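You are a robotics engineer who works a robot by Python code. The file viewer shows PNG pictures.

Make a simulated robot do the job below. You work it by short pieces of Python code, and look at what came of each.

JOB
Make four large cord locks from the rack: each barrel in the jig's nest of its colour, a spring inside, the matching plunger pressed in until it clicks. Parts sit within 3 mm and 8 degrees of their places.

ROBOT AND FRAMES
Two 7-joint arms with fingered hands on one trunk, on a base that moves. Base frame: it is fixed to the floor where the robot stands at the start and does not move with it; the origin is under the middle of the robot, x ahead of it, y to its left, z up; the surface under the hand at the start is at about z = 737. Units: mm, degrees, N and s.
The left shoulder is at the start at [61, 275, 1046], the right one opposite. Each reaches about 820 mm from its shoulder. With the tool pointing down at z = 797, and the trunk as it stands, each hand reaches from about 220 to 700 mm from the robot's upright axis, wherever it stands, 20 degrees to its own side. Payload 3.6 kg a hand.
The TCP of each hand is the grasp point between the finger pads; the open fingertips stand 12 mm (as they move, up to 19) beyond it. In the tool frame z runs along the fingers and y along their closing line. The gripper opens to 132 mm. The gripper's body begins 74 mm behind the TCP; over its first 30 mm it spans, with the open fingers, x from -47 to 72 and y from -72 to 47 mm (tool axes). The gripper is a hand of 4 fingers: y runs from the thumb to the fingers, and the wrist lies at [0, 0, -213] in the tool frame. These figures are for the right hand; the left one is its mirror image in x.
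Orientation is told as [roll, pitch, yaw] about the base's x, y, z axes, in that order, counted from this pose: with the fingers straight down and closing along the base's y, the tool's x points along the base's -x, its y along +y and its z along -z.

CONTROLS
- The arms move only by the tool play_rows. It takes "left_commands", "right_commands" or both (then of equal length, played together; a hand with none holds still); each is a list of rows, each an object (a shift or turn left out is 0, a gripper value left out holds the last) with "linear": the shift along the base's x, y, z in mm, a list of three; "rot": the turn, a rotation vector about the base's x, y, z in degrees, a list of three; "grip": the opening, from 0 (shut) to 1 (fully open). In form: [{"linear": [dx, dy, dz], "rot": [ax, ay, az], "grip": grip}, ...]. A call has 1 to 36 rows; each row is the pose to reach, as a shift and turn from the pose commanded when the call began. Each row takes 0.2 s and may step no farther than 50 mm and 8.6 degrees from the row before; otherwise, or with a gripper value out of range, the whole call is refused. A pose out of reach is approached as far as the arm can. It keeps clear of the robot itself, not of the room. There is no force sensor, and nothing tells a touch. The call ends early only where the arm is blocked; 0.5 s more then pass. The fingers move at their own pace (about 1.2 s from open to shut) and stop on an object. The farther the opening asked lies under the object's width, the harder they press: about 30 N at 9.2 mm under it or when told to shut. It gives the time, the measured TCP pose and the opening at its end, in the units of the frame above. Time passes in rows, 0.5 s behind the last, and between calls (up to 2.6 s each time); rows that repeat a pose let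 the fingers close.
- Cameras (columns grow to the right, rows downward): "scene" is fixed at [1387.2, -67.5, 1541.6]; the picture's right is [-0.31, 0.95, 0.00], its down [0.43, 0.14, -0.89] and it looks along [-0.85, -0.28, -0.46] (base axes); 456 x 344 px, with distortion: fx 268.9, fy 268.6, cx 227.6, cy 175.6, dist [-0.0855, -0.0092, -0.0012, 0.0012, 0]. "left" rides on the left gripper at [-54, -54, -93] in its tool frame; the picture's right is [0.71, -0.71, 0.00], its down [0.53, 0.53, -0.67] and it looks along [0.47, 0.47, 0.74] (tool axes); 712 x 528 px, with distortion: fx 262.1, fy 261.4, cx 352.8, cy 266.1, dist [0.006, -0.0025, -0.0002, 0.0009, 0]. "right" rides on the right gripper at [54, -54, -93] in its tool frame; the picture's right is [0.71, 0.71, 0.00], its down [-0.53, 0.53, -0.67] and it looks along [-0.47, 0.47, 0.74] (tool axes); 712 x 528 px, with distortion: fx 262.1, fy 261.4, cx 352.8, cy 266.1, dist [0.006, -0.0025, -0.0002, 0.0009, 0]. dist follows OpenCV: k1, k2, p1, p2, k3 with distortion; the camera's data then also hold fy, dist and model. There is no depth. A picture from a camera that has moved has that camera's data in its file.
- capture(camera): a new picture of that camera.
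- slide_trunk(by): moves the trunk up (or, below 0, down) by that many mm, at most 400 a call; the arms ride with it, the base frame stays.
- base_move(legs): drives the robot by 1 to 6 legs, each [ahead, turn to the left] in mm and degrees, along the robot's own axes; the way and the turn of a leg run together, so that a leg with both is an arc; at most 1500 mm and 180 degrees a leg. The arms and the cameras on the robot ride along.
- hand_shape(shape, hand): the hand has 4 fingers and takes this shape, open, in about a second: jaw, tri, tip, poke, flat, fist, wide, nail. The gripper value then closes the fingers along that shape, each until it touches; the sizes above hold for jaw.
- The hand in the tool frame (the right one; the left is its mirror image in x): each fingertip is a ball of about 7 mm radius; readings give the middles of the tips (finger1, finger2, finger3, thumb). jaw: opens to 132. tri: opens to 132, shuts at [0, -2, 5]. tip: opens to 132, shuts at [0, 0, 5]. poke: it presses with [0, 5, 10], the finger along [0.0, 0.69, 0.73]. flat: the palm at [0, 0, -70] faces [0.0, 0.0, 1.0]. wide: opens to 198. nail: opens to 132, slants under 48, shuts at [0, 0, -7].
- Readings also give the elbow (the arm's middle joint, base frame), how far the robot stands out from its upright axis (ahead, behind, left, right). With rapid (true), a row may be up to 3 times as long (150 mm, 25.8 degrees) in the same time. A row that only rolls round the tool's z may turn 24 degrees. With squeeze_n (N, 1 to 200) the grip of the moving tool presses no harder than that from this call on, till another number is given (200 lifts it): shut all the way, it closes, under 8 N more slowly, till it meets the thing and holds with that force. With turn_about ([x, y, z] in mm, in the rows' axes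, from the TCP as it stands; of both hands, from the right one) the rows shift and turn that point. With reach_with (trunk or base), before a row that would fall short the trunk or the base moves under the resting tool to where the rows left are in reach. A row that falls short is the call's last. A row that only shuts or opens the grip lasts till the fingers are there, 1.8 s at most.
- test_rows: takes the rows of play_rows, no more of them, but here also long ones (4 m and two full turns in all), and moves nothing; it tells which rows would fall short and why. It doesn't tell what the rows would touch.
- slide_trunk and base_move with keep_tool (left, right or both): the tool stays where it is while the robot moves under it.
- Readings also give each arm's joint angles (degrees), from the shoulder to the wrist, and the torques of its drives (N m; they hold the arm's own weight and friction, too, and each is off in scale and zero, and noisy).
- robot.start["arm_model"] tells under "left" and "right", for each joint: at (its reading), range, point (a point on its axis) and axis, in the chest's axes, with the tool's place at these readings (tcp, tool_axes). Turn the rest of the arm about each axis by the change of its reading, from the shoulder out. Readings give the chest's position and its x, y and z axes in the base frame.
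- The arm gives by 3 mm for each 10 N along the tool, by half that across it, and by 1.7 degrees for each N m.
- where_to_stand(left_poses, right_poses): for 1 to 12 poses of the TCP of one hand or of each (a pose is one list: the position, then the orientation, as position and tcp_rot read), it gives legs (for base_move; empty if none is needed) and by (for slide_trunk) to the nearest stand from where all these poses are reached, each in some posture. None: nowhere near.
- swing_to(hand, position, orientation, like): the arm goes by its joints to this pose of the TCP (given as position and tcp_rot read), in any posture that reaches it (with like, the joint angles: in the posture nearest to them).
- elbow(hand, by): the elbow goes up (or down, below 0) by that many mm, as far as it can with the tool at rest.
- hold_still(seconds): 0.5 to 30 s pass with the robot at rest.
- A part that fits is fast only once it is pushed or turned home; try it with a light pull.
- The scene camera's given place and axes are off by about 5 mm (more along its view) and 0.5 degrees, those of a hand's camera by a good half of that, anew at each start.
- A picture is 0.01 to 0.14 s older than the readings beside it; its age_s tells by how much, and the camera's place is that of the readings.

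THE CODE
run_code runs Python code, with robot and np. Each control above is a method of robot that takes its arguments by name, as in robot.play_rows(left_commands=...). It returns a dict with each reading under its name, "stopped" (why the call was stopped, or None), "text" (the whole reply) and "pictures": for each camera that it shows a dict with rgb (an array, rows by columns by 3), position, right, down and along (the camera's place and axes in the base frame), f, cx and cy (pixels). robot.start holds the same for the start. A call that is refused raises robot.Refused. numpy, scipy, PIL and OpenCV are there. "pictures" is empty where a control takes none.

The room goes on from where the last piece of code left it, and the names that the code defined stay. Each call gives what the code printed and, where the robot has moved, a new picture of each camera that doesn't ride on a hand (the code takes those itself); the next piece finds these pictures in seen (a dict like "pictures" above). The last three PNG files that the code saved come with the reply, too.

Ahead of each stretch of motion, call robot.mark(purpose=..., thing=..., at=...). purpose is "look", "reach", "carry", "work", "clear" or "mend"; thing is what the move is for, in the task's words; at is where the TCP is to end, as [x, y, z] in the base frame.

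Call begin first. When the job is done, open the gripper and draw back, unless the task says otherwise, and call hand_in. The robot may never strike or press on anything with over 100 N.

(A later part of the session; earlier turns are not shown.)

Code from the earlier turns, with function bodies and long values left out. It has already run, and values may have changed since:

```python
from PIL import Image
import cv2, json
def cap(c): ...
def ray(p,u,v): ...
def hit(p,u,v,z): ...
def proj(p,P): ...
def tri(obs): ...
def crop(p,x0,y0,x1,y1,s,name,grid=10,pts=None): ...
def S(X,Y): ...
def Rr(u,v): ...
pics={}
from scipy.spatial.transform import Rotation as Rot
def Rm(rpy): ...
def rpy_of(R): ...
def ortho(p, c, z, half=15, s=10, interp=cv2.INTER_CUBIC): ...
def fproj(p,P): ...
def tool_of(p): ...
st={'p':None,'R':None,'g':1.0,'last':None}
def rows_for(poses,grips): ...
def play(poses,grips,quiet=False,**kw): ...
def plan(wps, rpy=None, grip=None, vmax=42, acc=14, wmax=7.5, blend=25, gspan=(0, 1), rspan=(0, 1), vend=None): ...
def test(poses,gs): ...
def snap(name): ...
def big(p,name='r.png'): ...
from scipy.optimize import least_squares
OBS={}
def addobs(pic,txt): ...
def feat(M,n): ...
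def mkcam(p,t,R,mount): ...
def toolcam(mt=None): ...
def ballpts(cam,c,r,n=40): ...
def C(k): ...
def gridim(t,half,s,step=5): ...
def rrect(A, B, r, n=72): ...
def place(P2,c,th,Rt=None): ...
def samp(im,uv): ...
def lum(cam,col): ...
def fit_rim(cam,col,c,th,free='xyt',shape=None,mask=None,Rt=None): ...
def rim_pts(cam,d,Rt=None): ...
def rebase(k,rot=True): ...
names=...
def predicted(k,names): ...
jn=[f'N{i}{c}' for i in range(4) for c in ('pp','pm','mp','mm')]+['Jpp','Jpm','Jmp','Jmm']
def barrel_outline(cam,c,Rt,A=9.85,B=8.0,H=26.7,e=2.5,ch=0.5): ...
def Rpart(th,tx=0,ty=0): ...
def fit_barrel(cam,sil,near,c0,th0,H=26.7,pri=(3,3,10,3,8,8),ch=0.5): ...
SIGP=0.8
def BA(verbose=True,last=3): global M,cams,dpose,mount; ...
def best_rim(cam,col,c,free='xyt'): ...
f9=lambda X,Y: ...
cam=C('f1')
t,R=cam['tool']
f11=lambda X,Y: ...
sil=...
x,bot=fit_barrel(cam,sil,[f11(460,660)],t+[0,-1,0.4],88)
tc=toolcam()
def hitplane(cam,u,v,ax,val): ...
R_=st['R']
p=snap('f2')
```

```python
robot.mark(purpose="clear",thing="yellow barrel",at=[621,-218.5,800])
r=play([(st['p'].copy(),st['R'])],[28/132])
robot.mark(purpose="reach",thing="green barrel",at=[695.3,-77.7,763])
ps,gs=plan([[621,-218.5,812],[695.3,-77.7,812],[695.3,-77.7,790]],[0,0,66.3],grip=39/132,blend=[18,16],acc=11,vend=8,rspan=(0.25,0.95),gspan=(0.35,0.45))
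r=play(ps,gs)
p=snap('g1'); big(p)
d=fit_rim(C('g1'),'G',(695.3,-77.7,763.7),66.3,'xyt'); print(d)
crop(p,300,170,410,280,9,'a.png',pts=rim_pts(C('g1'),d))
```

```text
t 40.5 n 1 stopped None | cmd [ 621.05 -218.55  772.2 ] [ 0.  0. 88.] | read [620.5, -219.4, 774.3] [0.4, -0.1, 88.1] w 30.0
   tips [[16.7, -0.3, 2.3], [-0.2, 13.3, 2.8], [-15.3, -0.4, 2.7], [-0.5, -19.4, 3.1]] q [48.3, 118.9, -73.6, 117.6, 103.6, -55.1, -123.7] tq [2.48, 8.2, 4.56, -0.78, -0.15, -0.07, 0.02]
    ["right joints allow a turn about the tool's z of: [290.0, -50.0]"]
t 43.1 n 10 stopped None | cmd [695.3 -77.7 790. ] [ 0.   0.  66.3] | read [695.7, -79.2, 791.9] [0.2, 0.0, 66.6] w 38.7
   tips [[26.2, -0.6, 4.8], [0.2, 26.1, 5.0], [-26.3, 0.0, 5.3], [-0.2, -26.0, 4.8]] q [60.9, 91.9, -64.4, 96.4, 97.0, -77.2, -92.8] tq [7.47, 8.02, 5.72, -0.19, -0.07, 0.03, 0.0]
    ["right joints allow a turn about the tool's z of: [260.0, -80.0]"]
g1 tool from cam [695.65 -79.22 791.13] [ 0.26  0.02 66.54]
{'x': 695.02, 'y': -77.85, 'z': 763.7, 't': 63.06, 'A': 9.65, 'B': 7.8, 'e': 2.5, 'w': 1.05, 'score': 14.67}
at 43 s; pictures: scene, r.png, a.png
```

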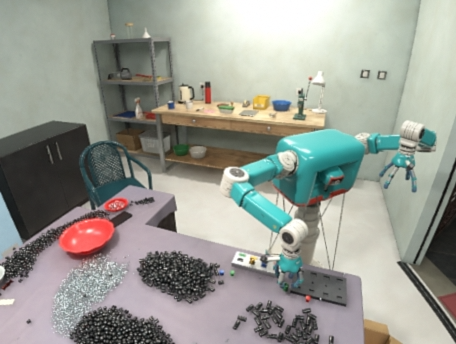

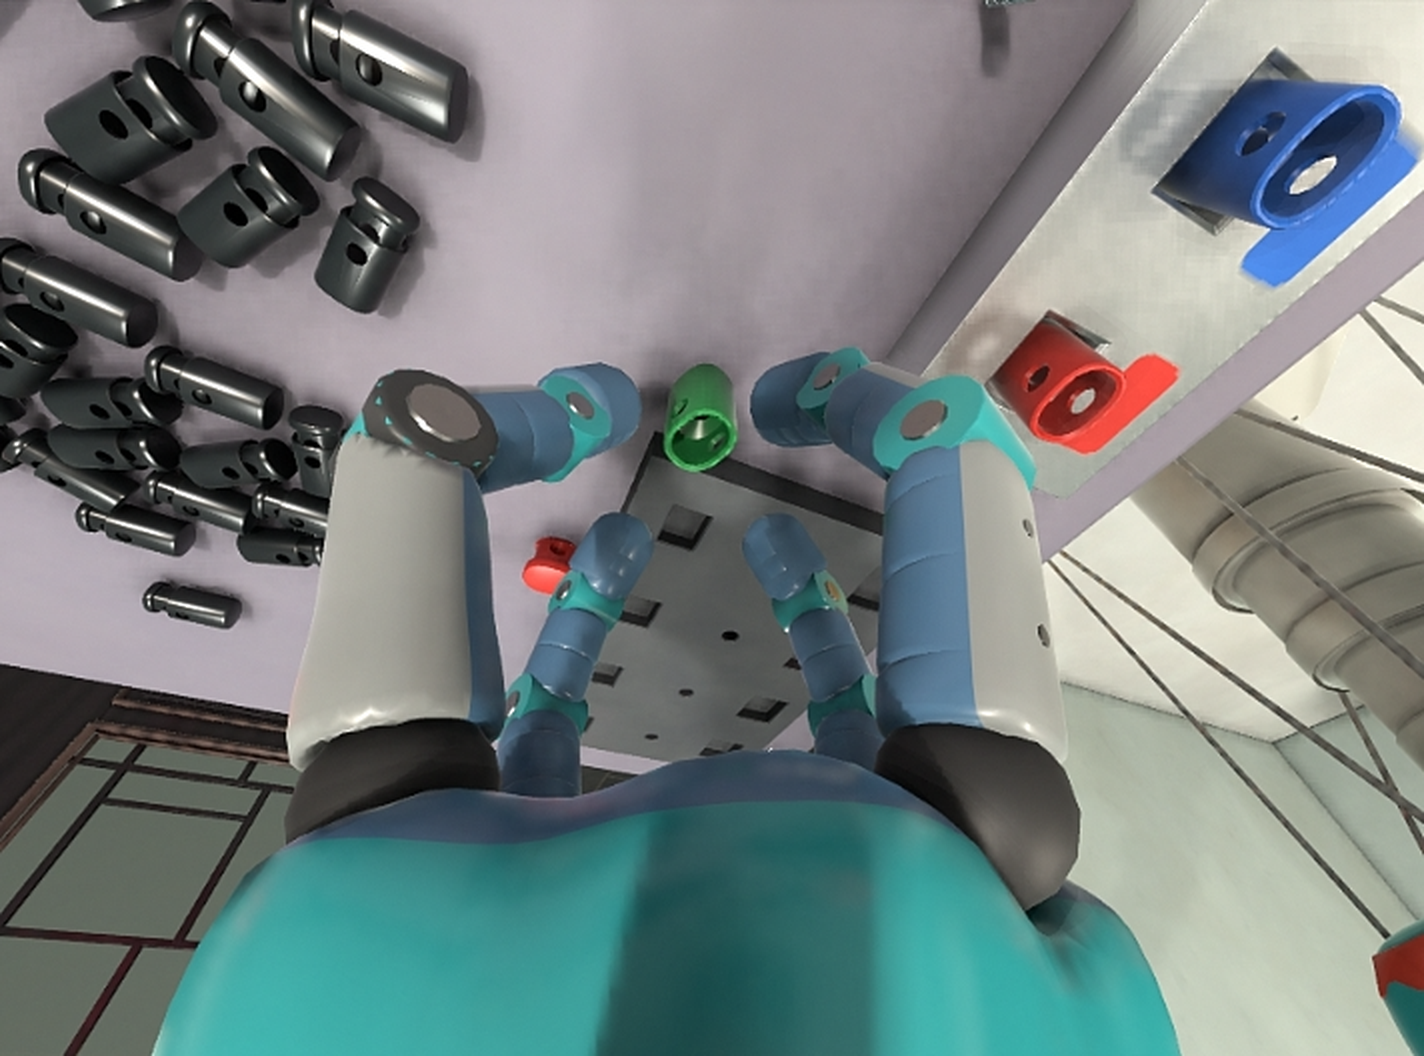

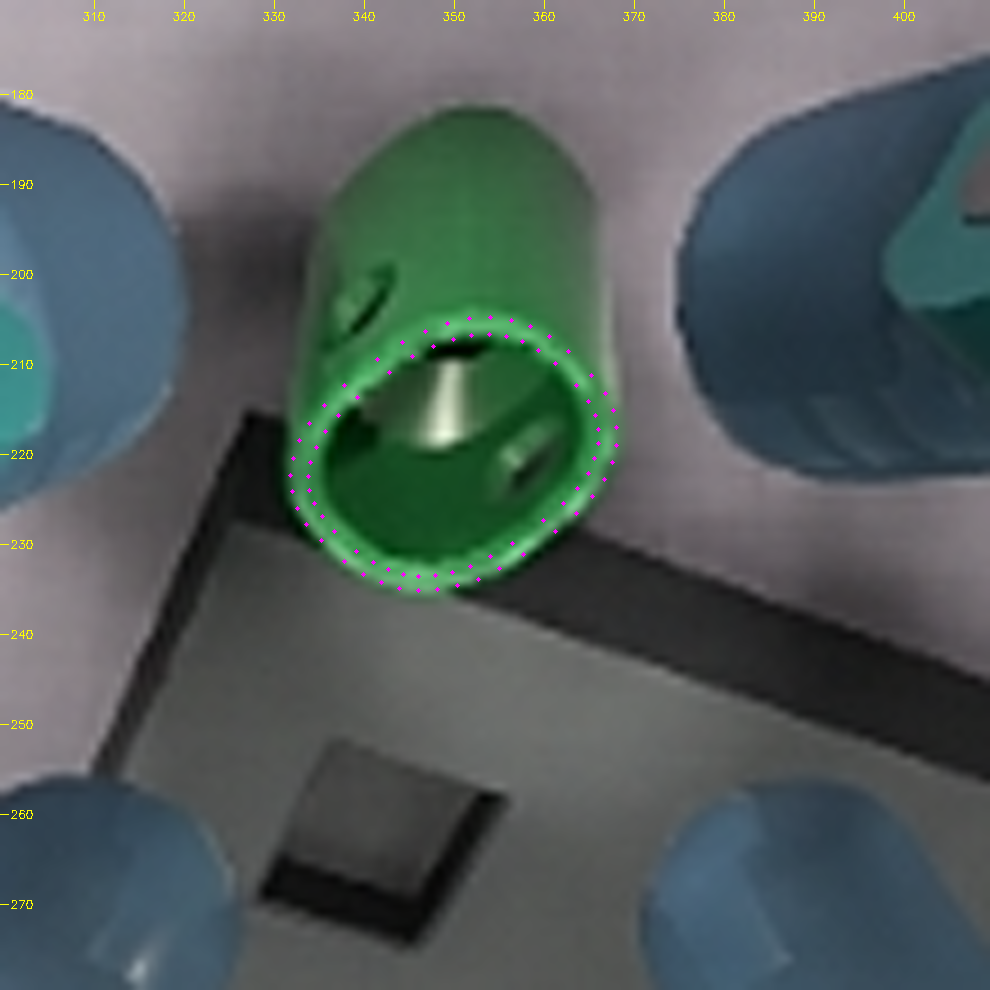

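```python
sc=seen['scene']
crop(sc,222,235,312,295,14,'a.png',grid=0)
cam=C('g1'); t,R=cam['tool']
sil=[f9(*q) for q in [(470,105),(410,122),(355,175),(322,230),(298,350),(288,460),(305,525),(360,578),(425,596),(510,575),(590,515),(620,440),(540,122),(590,185),(603,240)]]
x,bot=fit_barrel(cam,sil,[f9(480,314)],np.array([695,-78,763.7]),66,pri=(3,3,0.7,5,0.3,0.3))
print('top in tool',R.T@(x[:3]-t))
```

```text
top [695.16 -78.48 765.05] th,tx,ty [68.04  0.06 -0.04] sd [0.11 0.24 0.4  1.41 0.25 0.22] bottom [695.18 -78.45 738.35] rms px 0.35
top in tool [-0.49  0.63 26.09]
at 43 s; pictures: a.png
```

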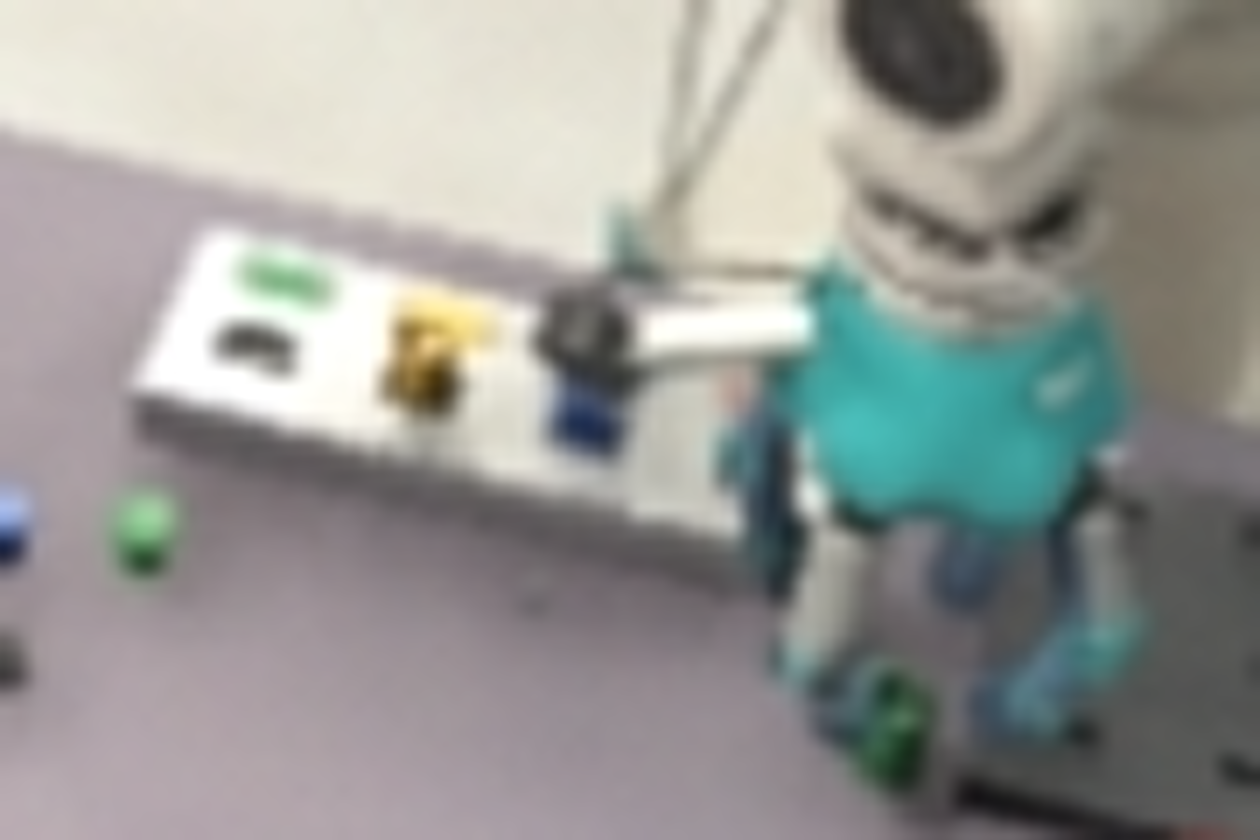

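```python
rebase('g1',rot=False)
R_=Rm([0,0,66])
r=play([(np.array([695.1,-78.2,z]),R_) for z in (785,775,767,763.5,763.5)],[39/132]*4+[0],squeeze_n=5)
p=snap('g2'); crop(p,280,170,430,300,5,'b.png')
N0=feat(M,'N0'); print(N0)
tips=np.array(r['right_fingertips']); rad=np.hypot(tips[:,0],tips[:,1]); print(rad)
if rad.min()>9.5:
    robot.mark(purpose="carry",thing="green barrel",at=[618.9,-267,773])
    ps,gs=plan([[695.1,-78.2,812],[668,-235,812],[N0[0],N0[1]+0.8,810],[N0[0],N0[1]+0.8,791]],[0,0,88],blend=[22,40,14],acc=11,vend=8,rspan=(0.2,0.9))
    r=play(ps,gs)
    p=snap('h1')
    pp=predicted('h1',jn); print({k:v.round(1).tolist() for k,v in pp.items()})
    big(p)
    crop(p,315,95,440,280,6,'c.png',grid=5,pts=list(pp.values()))
```

```text
t 45.6 n 5 stopped None | cmd [695.1 -78.2 763.5] [ 0.  0. 66.] | read [694.4, -75.6, 766.6] [0.2, -0.2, 66.0] w 14.0
   tips [[13.4, 0.3, 5.5], [0.0, 13.1, 5.0], [-15.5, 1.2, 4.9], [0.0, -12.5, 4.6]] q [58.7, 90.0, -65.2, 95.9, 95.2, -74.1, -91.6] tq [6.55, 7.15, 4.64, -0.38, -0.08, -0.14, 0.02]
    ["right joints allow a turn about the tool's z of: [260.0, -80.0]"]
g2 tool from cam [694.07 -76.23 763.77] [ 0.22 -0.17 66.04]
[ 618.85 -268.05  757.34]
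[13.4  13.1  15.55 12.5 ]
t 48.2 n 11 stopped None | cmd [ 618.85 -267.25  791.  ] [ 0.  0. 88.] | read [618.8, -265.6, 792.2] [0.2, 0.1, 88.0] w 14.9
   tips [[13.4, 0.3, 5.5], [0.0, 13.1, 5.0], [-15.5, 1.2, 4.9], [0.0, -12.5, 4.6]] q [45.7, 126.4, -75.6, 117.0, 110.2, -52.3, -134.5] tq [1.25, 8.35, 4.35, -1.69, -0.03, -0.05, 0.0]
    ["right joints allow a turn about the tool's z of: [340.0, -40.0]"]
h1 tool from cam [ 618.17 -264.7   790.75] [ 0.13  0.08 88.13]
{'N0pp': [324.3, 209.5], 'N0pm': [355.7, 179.8], 'N0mp': [350.7, 231.3], 'N0mm': [382.1, 205.3], 'N1pp': [273.2, 258.0], 'N1pm': [296.1, 236.3], 'N1mp': [298.9, 274.2], 'N1mm': [322.2, 254.9], 'N2pp': [234.6, 294.6], 'N2pm': [252.0, 278.1], 'N2mp': [259.2, 307.1], 'N2mm': [277.3, 292.1], 'N3pp': [204.4, 323.2], 'N3pm': [218.1, 310.2], 'N3mp': [227.8, 333.1], 'N3mm': [242.2, 321.2], 'Jpp': [175.7, 323.5], 'Jpm': [356.8, 129.3], 'Jmp': [250.0, 353.2], 'Jmm': [439.8, 221.1]}
at 48 s; pictures: scene, b.png, r.png, c.png
```

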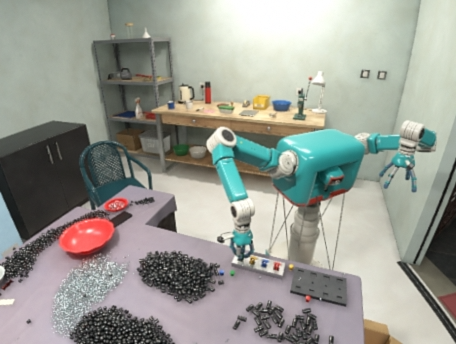

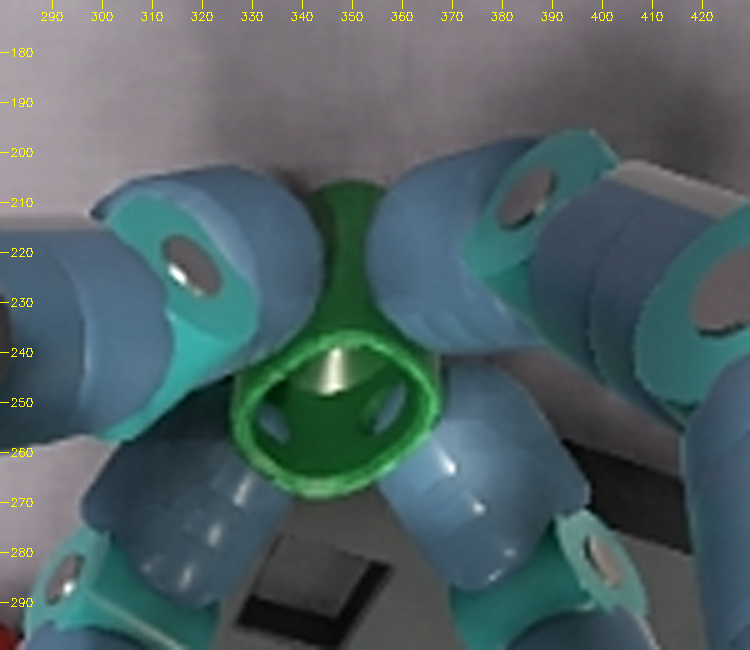

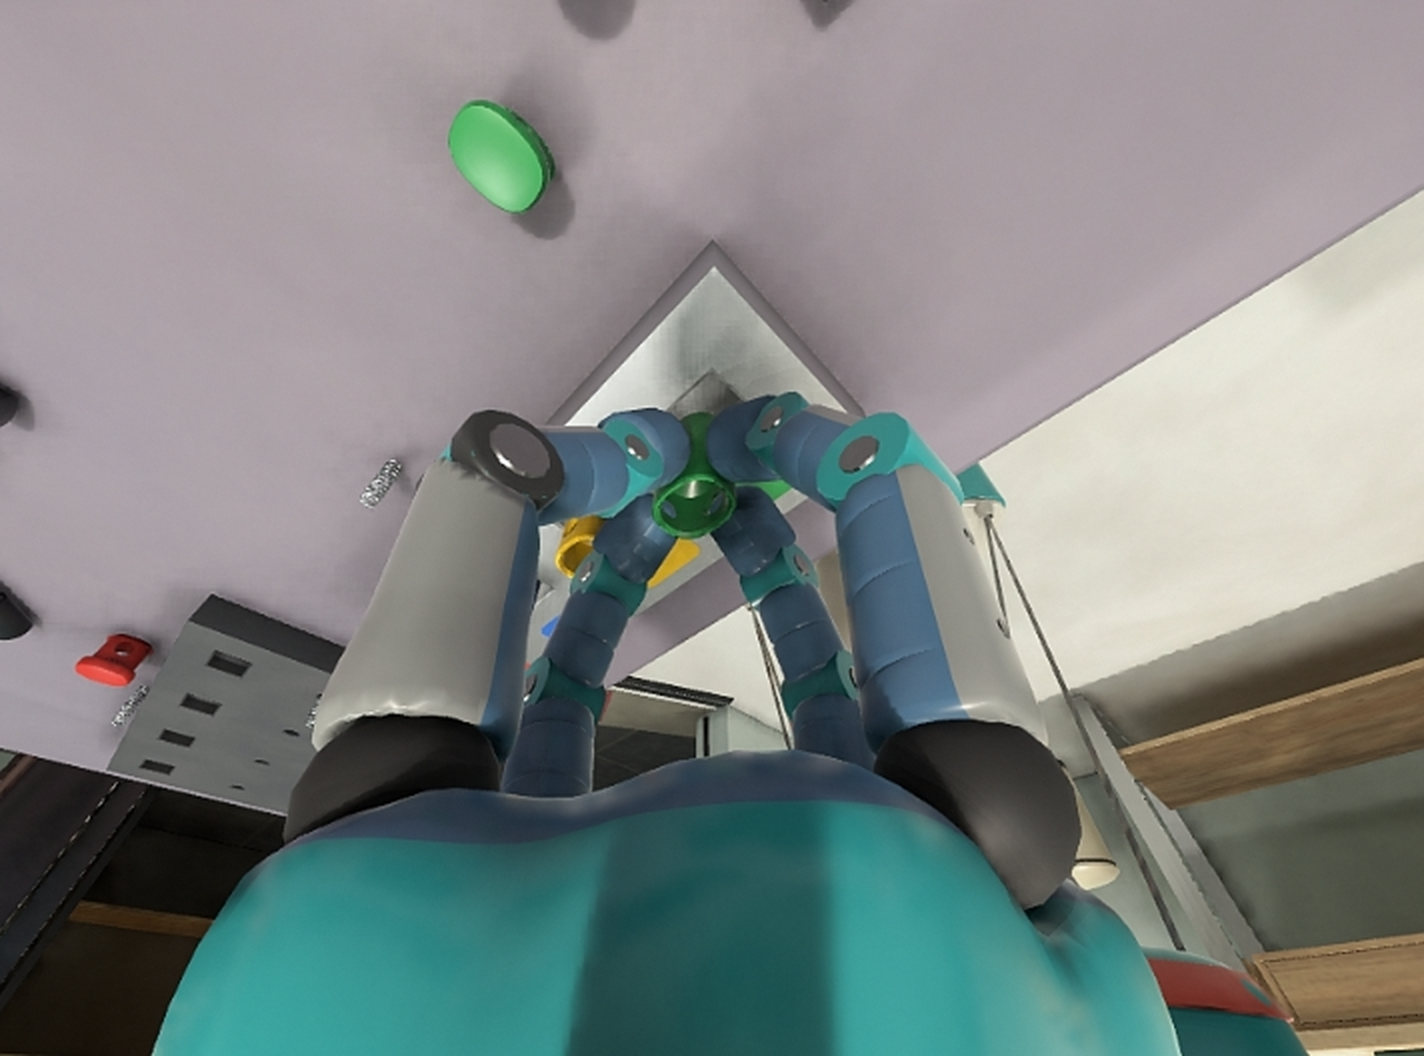

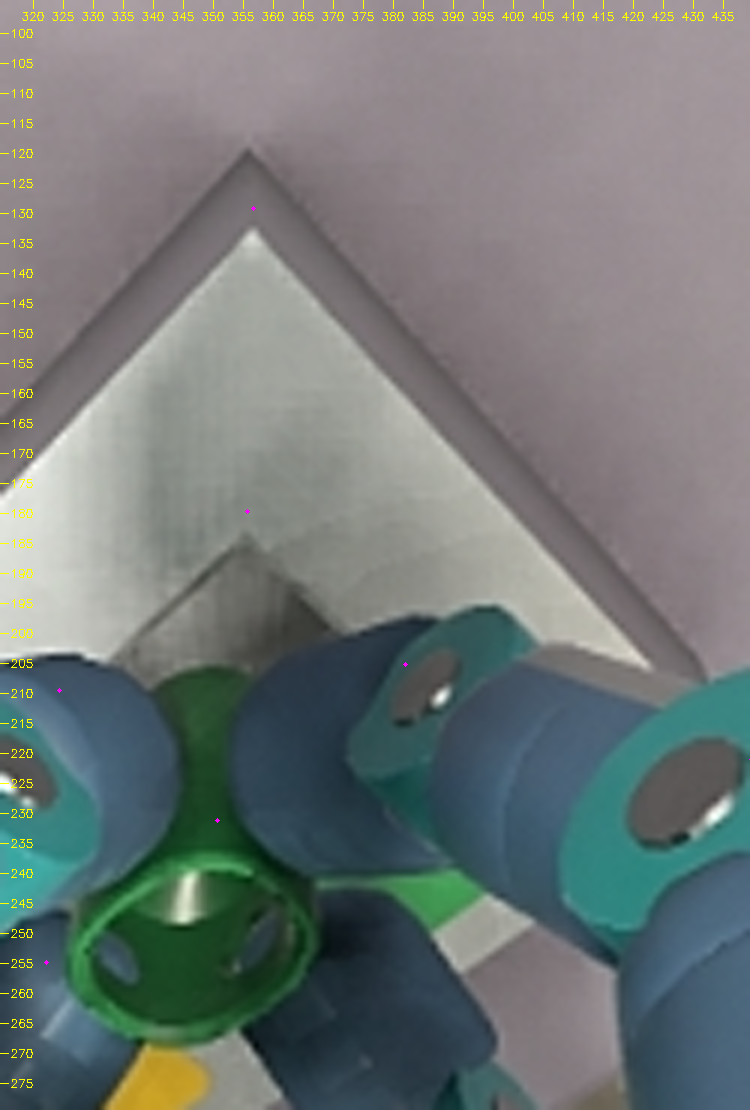

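```python
crop(pics['h1'],315,175,390,280,11,'c.png',grid=5)
pp=predicted('h1',names)
crop(pics['h1'],30,290,180,410,8,'a.png',pts=list(pp.values()))
cam=C('h1'); t,R=cam['tool']
d=fit_rim(cam,'G',t+[0,1.3,0.5],85,'xyzt'); print(d,t)
crop(pics['h1'],315,225,390,280,12,'b.png',grid=5,pts=rim_pts(cam,d))
```

```text
{'x': 618.06, 'y': -262.58, 'z': 790.89, 't': 89.83, 'A': 9.65, 'B': 7.8, 'e': 2.5, 'w': 1.05, 'score': 9.64} [ 618.17 -264.7   790.75]
at 48 s; pictures: c.png, a.png, b.png
```

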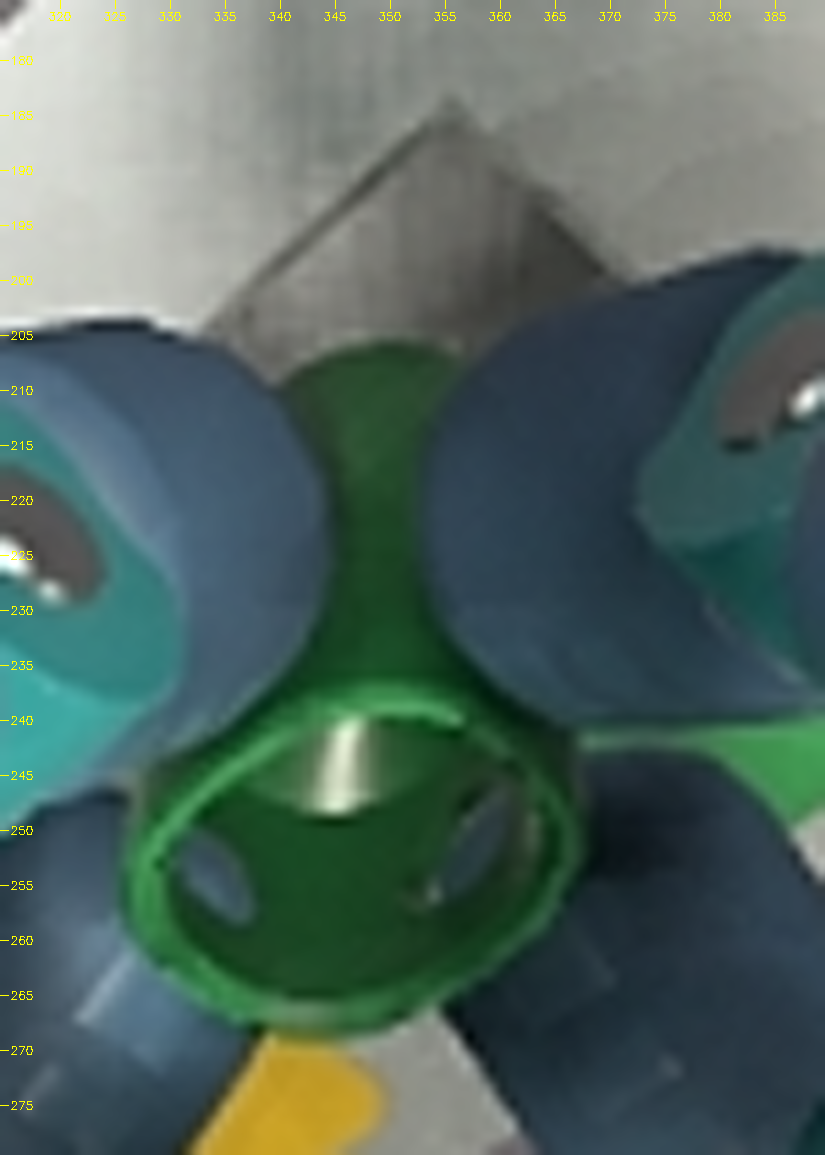

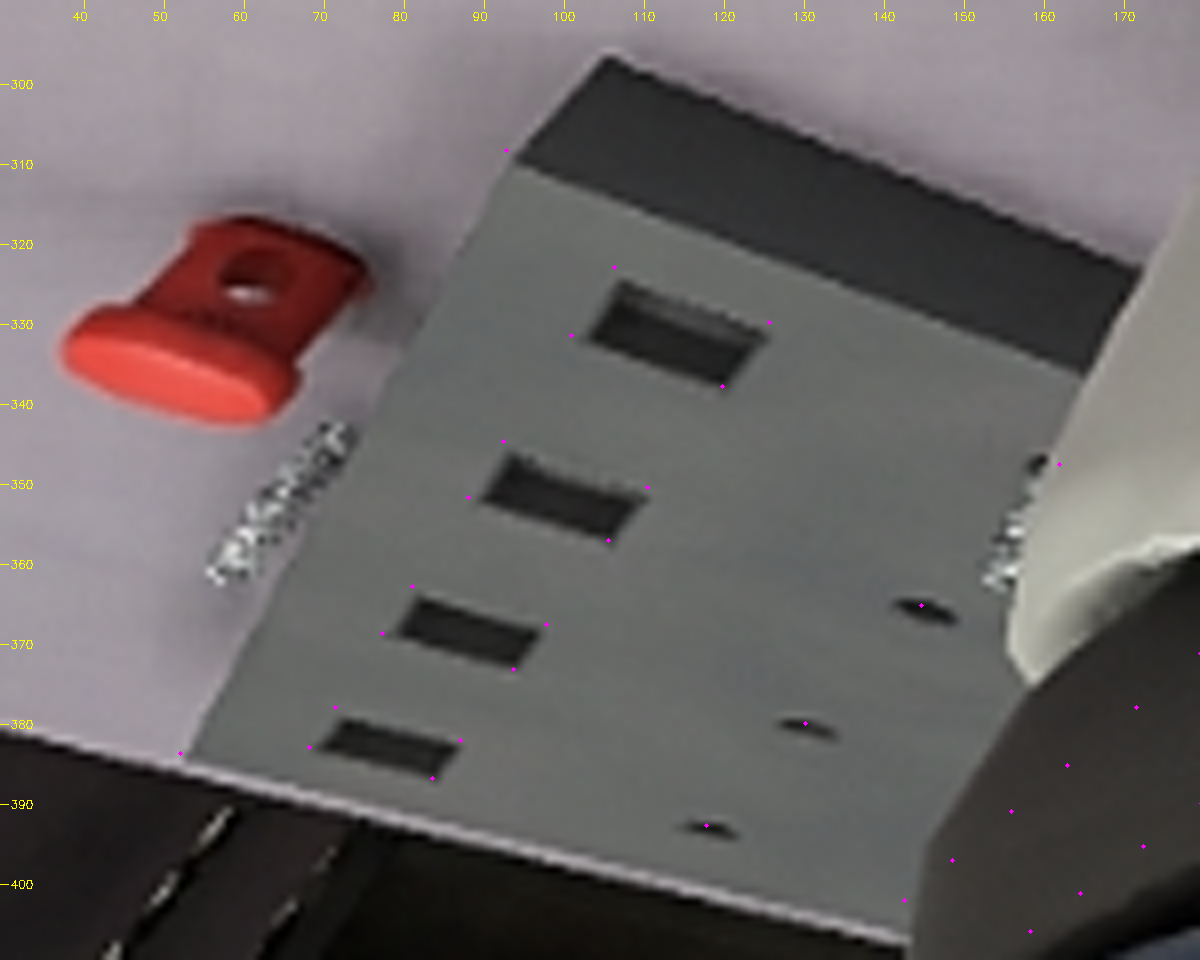

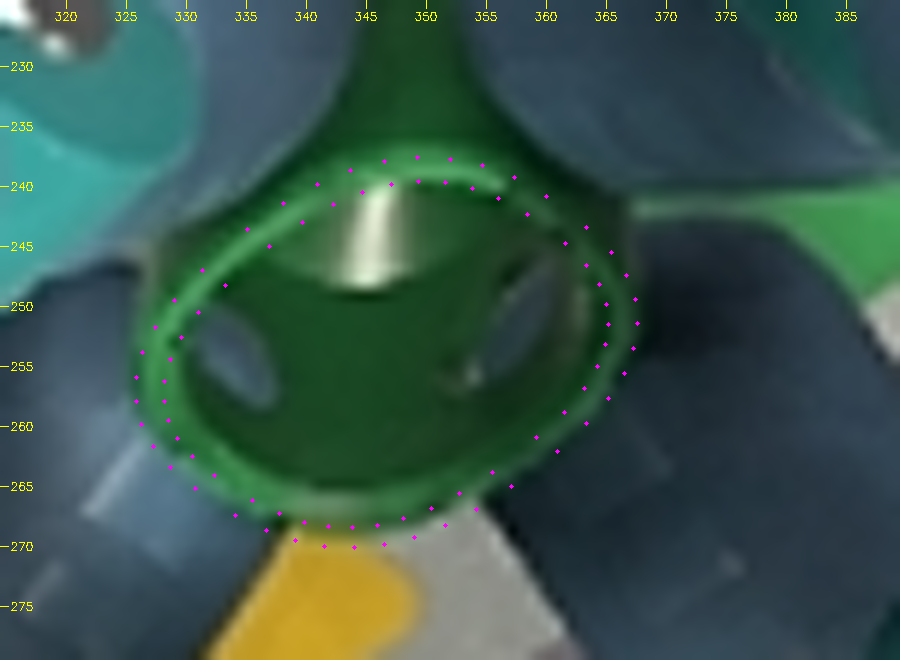

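```python
addobs('h1','Jpm 356.6 132.2;N0pm 355.6 182.8;Kpm 93.4 309.2;Kpp 52.3 384.8;S1 145 365.8;S2 130.4 380.6;S3 118.3 393')
BA(last=1)
cam=C('h1'); t,R=cam['tool']; print('tool',t,rpy_of(R)); print('N0',feat(M,'N0'))
sil=[f11(*q) for q in [(290,380),(335,351),(395,340),(455,352),(583,760),(584,850),(555,920),(490,975),(410,1021),(325,1039),(235,1020),(165,970),(121,890),(130,800)]]
x,bot=fit_barrel(cam,sil,[f11(390,686)],t+[0,1.5,0.4],88)
print('top in tool',R.T@(x[:3]-t),'bottom in tool',R.T@(bot-t))
```

```text
{'xr': 647.38, 'yr': 38.49, 'tr': -2.0, 'zr': 749.05, 'pr': 48.06, 'aB': -40.02, 'aP': 39.94, 'wBa': 18.82, 'wBb': 22.24, 'wPa': 14.47, 'wPb': 17.64, 'A0': -60.09, 'A1': 59.79, 'Bh': 95.95, 'xj': 621.02, 'yj': -195.89, 'tj': -1.97, 'zj': 757.61, 'pj': 47.98, 'wNa': 19.76, 'wNb': 23.28, 'JA0': -39.84, 'JA1': 25.81, 'JB': 99.75}
mount [-1.39  2.67  3.21 -0.52 -0.12 -0.11] sd [0.63 0.63 0.62 0.08 0.07 0.13]
h1 dpose [ 0.45 -0.56 -0.29 -0.    0.01  0.  ] rms 0.19 []
tool [ 618.62 -265.26  790.46] [ 0.14  0.09 88.14]
N0 [ 618.54 -267.82  757.61]
top [ 618.32 -262.98  789.71] th,tx,ty [88.6  -0.77  0.81] sd [0.23 0.24 0.36 1.33 0.57 0.51] bottom [ 617.94 -263.34  763.02] rms px 0.19
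top in tool [-2.27  0.38  0.74] bottom in tool [-1.93  0.67 27.44]
at 48 s; pictures: none, as the robot has not moved
```

```python
rebase('h1',rot=False)
R_=st['R']; p0=st['p'].copy()
r=play([(p0+[0.3,-2.6,-0.7],R_),(p0+[0.45,-4.6,-2],R_)],[0]*2)
p=snap('h2')
crop(p,315,115,390,280,7,'c.png',grid=5)
```

```text
t 48.9 n 2 stopped None | cmd [ 619.07 -269.86  788.46] [ 0.  0. 88.] | read [619.4, -270.4, 789.3] [0.2, 0.0, 88.0] w 14.9
   tips [[13.4, 0.3, 5.5], [0.0, 13.1, 5.0], [-15.5, 1.2, 4.9], [0.0, -12.5, 4.6]] q [45.5, 126.5, -76.4, 116.5, 110.5, -51.6, -135.6] tq [1.17, 8.53, 4.26, -1.69, 0.01, 0.01, -0.02]
    ["right joints allow a turn about the tool's z of: [340.0, -30.0]"]
h2 tool from cam [ 620.07 -270.01  788.55] [ 0.28  0.12 88.1 ]
at 49 s; pictures: scene, c.png
```

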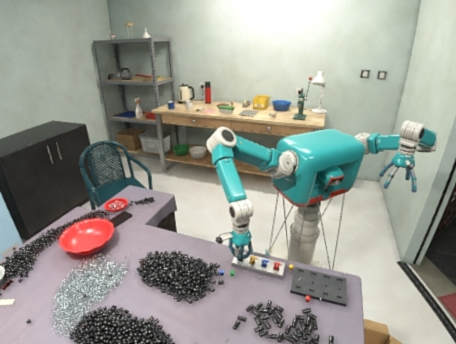

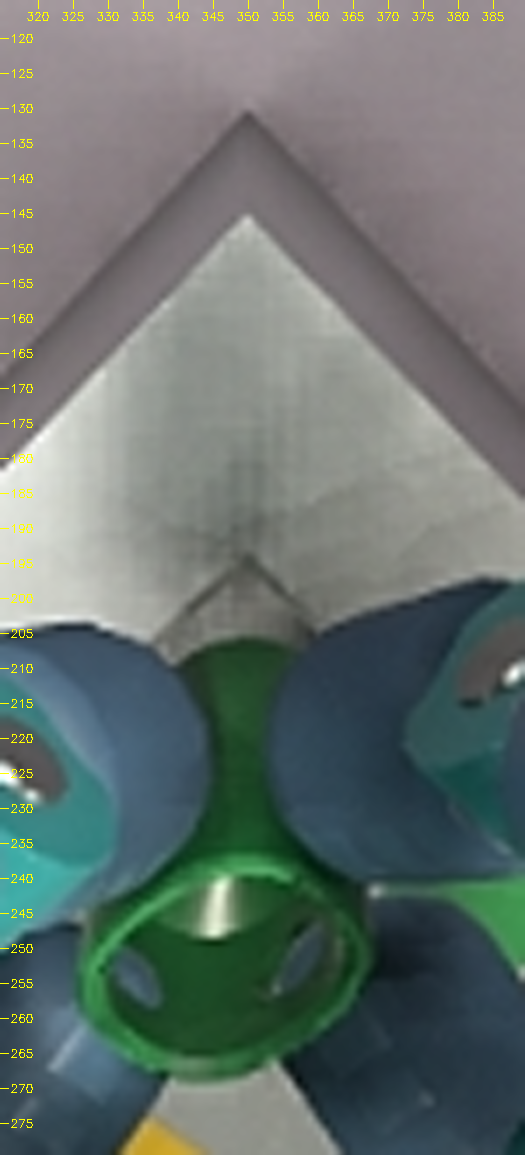

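```python
def track(k0,k1,skip=()):
    g0=cv2.cvtColor(pics[k0]['rgb'],cv2.COLOR_RGB2GRAY); g1=cv2.cvtColor(pics[k1]['rgb'],cv2.COLOR_RGB2GRAY)
    g1=np.clip(g1*(g0.mean()/g1.mean()),0,255).astype(np.uint8)
    o=[x for x in OBS[k0] if x[0] not in skip]; P=np.array([feat(M,x[0]) for x in o])
    p0=np.array([x[1:] for x in o],np.float32); guess=(p0+fproj(C(k1),P)-fproj(C(k0),P)).astype(np.float32)
    p1,s,e=cv2.calcOpticalFlowPyrLK(g0,g1,p0.reshape(-1,1,2),guess.reshape(-1,1,2).copy(),winSize=(11,11),maxLevel=1,flags=cv2.OPTFLOW_USE_INITIAL_FLOW)
    OBS[k1]=[(x[0],float(q[0,0]),float(q[0,1])) for x,q,ok in zip(o,p1,s) if ok]; print([(a,round(b,1),round(c,1)) for a,b,c in OBS[k1]])
def locate(k):
    t,R=tool_of(pics[k]); P=np.array([feat(M,o[0]) for o in OBS[k]]); U=np.array([o[1:] for o in OBS[k]])
    mk=lambda d: mkcam(pics[k],t+d[:3],Rot.from_rotvec(d[3:],degrees=True).as_matrix()@R,mount)
    s=least_squares(lambda d:np.r_[((fproj(mk(d),P)-U)/0.4).ravel(),d[:3]/SIGP,d[3:]/0.1],np.zeros(6),loss='soft_l1',f_scale=2)
    cams[k]=mk(s.x); e=fproj(cams[k],P)-U
    print(k,'dpose',s.x,'rms',np.sqrt((e**2).mean()).round(2),'tool',cams[k]['tool'][0],rpy_of(cams[k]['tool'][1])); return cams[k]
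bt=R.T@(bot-t)
track('h1','h2'); cam=locate('h2'); t,R=cam['tool']; b=t+R@bt; err=feat(M,'N0')-b; print('bottom',b,'to nest',err)
if np.abs(err[:2]).max()<1.0:
    rebase('h2',rot=False); p0=st['p'].copy(); dz=747.2-b[2]
    r=play([(p0+[err[0]*f,err[1]*f,dz*g],st['R']) for f,g in ((1,.2),(1,.48),(1,.76),(1,1))],[0]*4)
    p=snap('h3'); crop(p,290,170,420,300,7,'a.png')
```

```text
[('Jpm', 349.8, 144.6), ('N0pm', 348.8, 183.6), ('Kpm', 91.0, 315.1), ('Kpp', 51.1, 388.3), ('S1', 142.9, 370.0), ('S2', 128.8, 384.6), ('S3', 116.8, 396.5)]
h2 dpose [-0.78 -0.36  0.18 -0.04  0.03 -0.01] rms 2.26 tool [ 619.29 -270.37  788.73] [ 0.3   0.16 88.09]
bottom [ 618.54 -268.49  761.29] to nest [ 0.    0.67 -3.68]
t 50.0 n 4 stopped None | cmd [ 619.29 -269.7   774.64] [ 0.  0. 88.] | read [619.0, -268.9, 777.1] [0.2, 0.1, 87.9] w 15.2
   tips [[13.4, 0.3, 5.5], [0.0, 13.1, 5.0], [-15.7, 0.0, 4.4], [0.0, -12.5, 4.6]] q [44.6, 125.0, -77.1, 116.2, 109.1, -49.9, -134.6] tq [1.05, 7.58, 3.95, -1.24, -0.04, 0.1, -0.04]
    ["right joints allow a turn about the tool's z of: [310.0, -40.0]"]
h3 tool from cam [ 619.88 -270.16  776.55] [ 0.11  0.17 88.05]
at 50 s; pictures: scene, a.png
```

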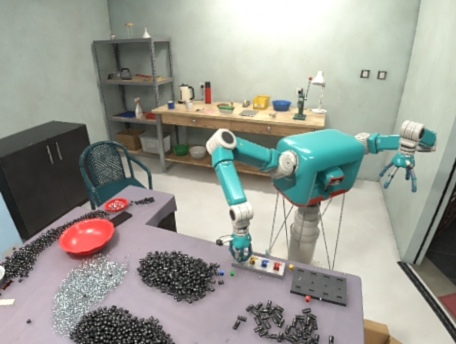

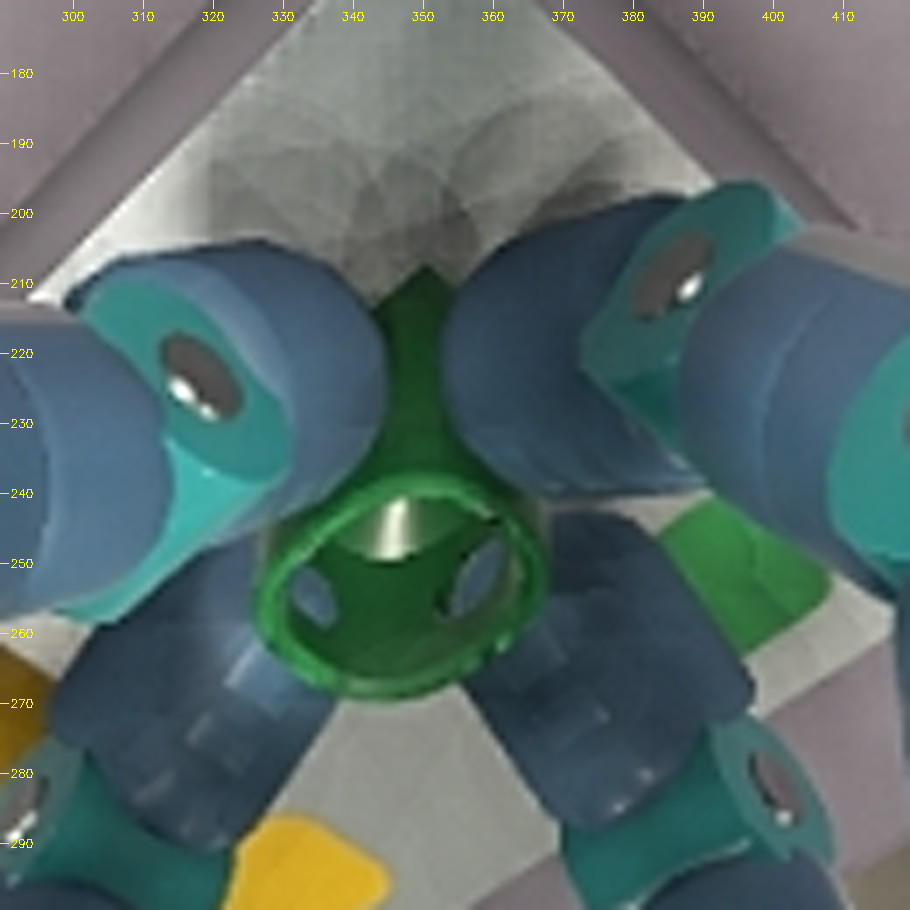

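```python
def tiles(specs,name,s=12,half=20,cols=4):
    T=[]
    for k,u,v,pts in specs:
        x0,y0=int(round(u))-half,int(round(v))-half
        im=cv2.copyMakeBorder(np.ascontiguousarray(pics[k]['rgb']),60,60,60,60,cv2.BORDER_CONSTANT)[y0+60:y0+60+2*half,x0+60:x0+60+2*half]
        im=cv2.resize(im,None,fx=s,fy=s,interpolation=cv2.INTER_CUBIC)
        for x in range((x0//5+1)*5,x0+2*half,5):
            X=int((x-x0+.5)*s); cv2.line(im,(X,0),(X,6),(255,255,0),1)
            if x%10==0: cv2.putText(im,str(x),(X-12,18),0,.38,(255,255,0),1)
        for y in range((y0//5+1)*5,y0+2*half,5):
            Y=int((y-y0+.5)*s); cv2.line(im,(0,Y),(6,Y),(255,255,0),1)
            if y%10==0: cv2.putText(im,str(y),(8,Y+4),0,.38,(255,255,0),1)
        if pts is not None:
            for a,b in pts: cv2.circle(im,(int(round((a-x0+.5)*s-.5)),int(round((b-y0+.5)*s-.5))),1,(255,0,255),-1)
        cv2.putText(im,k,(5,im.shape[0]-8),0,.6,(255,255,255),2); T.append(im)
    while len(T)%cols: T.append(np.zeros_like(T[0]))
    Image.fromarray(np.vstack([np.hstack(T[i:i+cols]) for i in range(0,len(T),cols)])).save(name)
def cyl_pts(cam,c,z0,z1,r,n=24):
    a=np.linspace(0,2*np.pi,n,endpoint=False)
    return np.vstack([fproj(cam,np.c_[c[0]+r*np.cos(a),c[1]+r*np.sin(a),np.full(n,z)]) for z in (z0,z1)])
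tiles([('a2',170,166,None),('c1',366,60,None),('b1',274,129,None),('f1',229,191,None),('h1',191,241,None),('e2',410,280,None),('c1',132,93,None),('c1',293,308,None)],'a.png',s=9,half=22)
```

```text
at 50 s; pictures: a.png
```

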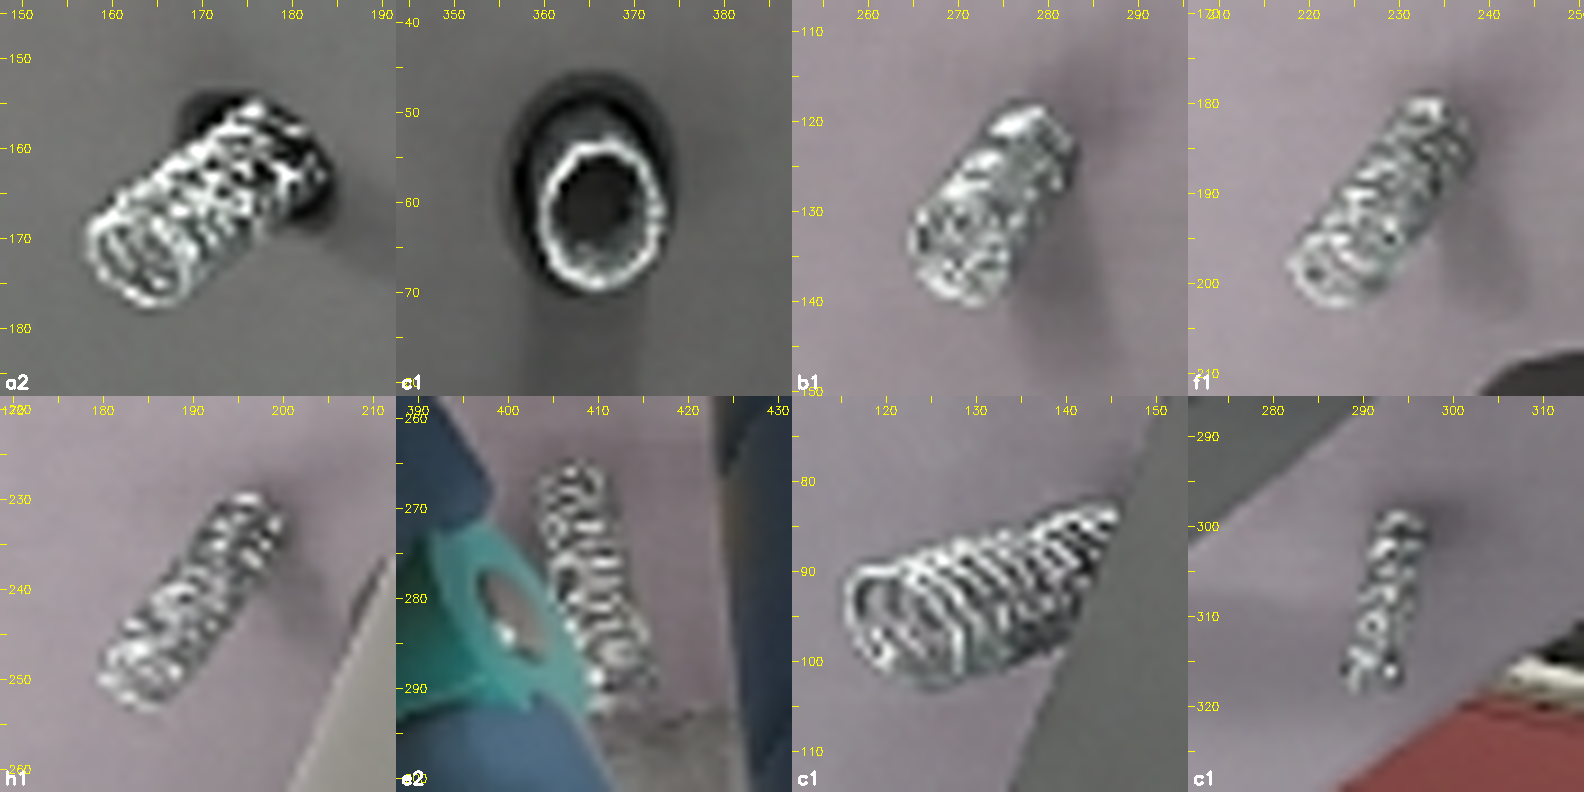

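```python
addobs('c1','Kpp 93.5 218;Kmp 265 306.5;Kmm 487.5 128;B0pm 431.5 98.5;B0mm 453 130;B0mp 414.5 162.5;B0pp 391.5 136.3;P1pm 210.3 38.5;P1mm 243.5 71.5;P1mp 223 104.7;P1pp 192 75.5;S1 294.2 145;S0 365 57.7')
locate('c1')
print('S0 top',tri([(C('a2'),163,171.7),(C('c1'),366.2,61.3),(C('a1'),346,64.5)]),feat(M,'S0'))
print('sp1 top',tri([(C('b1'),270,134.5),(C('f1'),223.3,198.3),(C('h1'),184.5,249.5),(C('e2'),412.5,289)]))
print('sp1 bot',tri([(C('b1'),278,123.3),(C('f1'),233.3,183.3),(C('h1'),196,232.5),(C('e2'),407,267.5)]))
print('sp3 top',tri([(C('c1'),121.8,96),(C('b1'),86,315),(C('a1'),160.3,91.7),(C('t1'),222.5,18.8)]))
print('sp4 top',tri([(C('c1'),291,316),(C('a1'),291.3,285),(C('t1'),362,111)]))
print('diam',np.linalg.norm(hit(C('c1'),359.3,61.3,760)-hit(C('c1'),373.4,61.3,760)))
a,b=feat(M,'Kpm'),feat(M,'Kpp'); print('rack far edge',a,b,'rack near',feat(M,'Kmm'),feat(M,'Kmp'))
print('jig',[feat(M,'J'+c) for c in ('pp','pm','mp','mm')])
tiles([('c1',515,88,None),('a2',226,20,None),('a2',120,252,None),('h1',251,78,None),('e1',597,148,None),('e1',685,78,None)],'a.png',s=7,half=38,cols=3)
```

```text
c1 dpose [-0.42  0.99  0.58  0.06 -0.03  0.1 ] rms 0.57 tool [605.97  17.48 796.03] [ 0.02 -0.17 88.25]
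S0 top (array([644.88, -33.46, 761.25]), [array([0.1, 0.1]), array([ 0.3, -0.2]), array([-0.2,  0.1])]) [644.87 -33.55 749.05]
sp1 top (array([ 673.62, -175.95,  754.54]), [array([ 0.6, -0.2]), array([-0.3,  0.8]), array([-0.2,  0.4]), array([ 0.2, -0.9])])
sp1 bot (array([ 673.91, -176.01,  737.1 ]), [array([-0.2, -0.1]), array([-0.1,  0.7]), array([0.2, 0.5]), array([ 0.5, -1. ])])
sp3 top (array([711.64,  46.41, 753.35]), [array([ 1. , -0.4]), array([-0.1,  0.1]), array([0.3, 0.7]), array([-0.4,  0.1])])
sp4 top (array([570.98, 127.15, 753.58]), [array([-0.3, -0.1]), array([-0.4,  0. ]), array([ 0.4, -0.3])])
diam 5.328427033344396
rack far edge [703.79 -59.49 749.05] [710.47 132.3  749.05] rack near [583.98 -55.31 749.05] [590.67 136.47 749.05]
jig [array([650.24, -97.09, 757.61]), array([ 643.37, -296.47,  757.61]), array([584.63, -94.83, 757.61]), array([ 577.76, -294.21,  757.61])]
at 50 s; pictures: a.png
```

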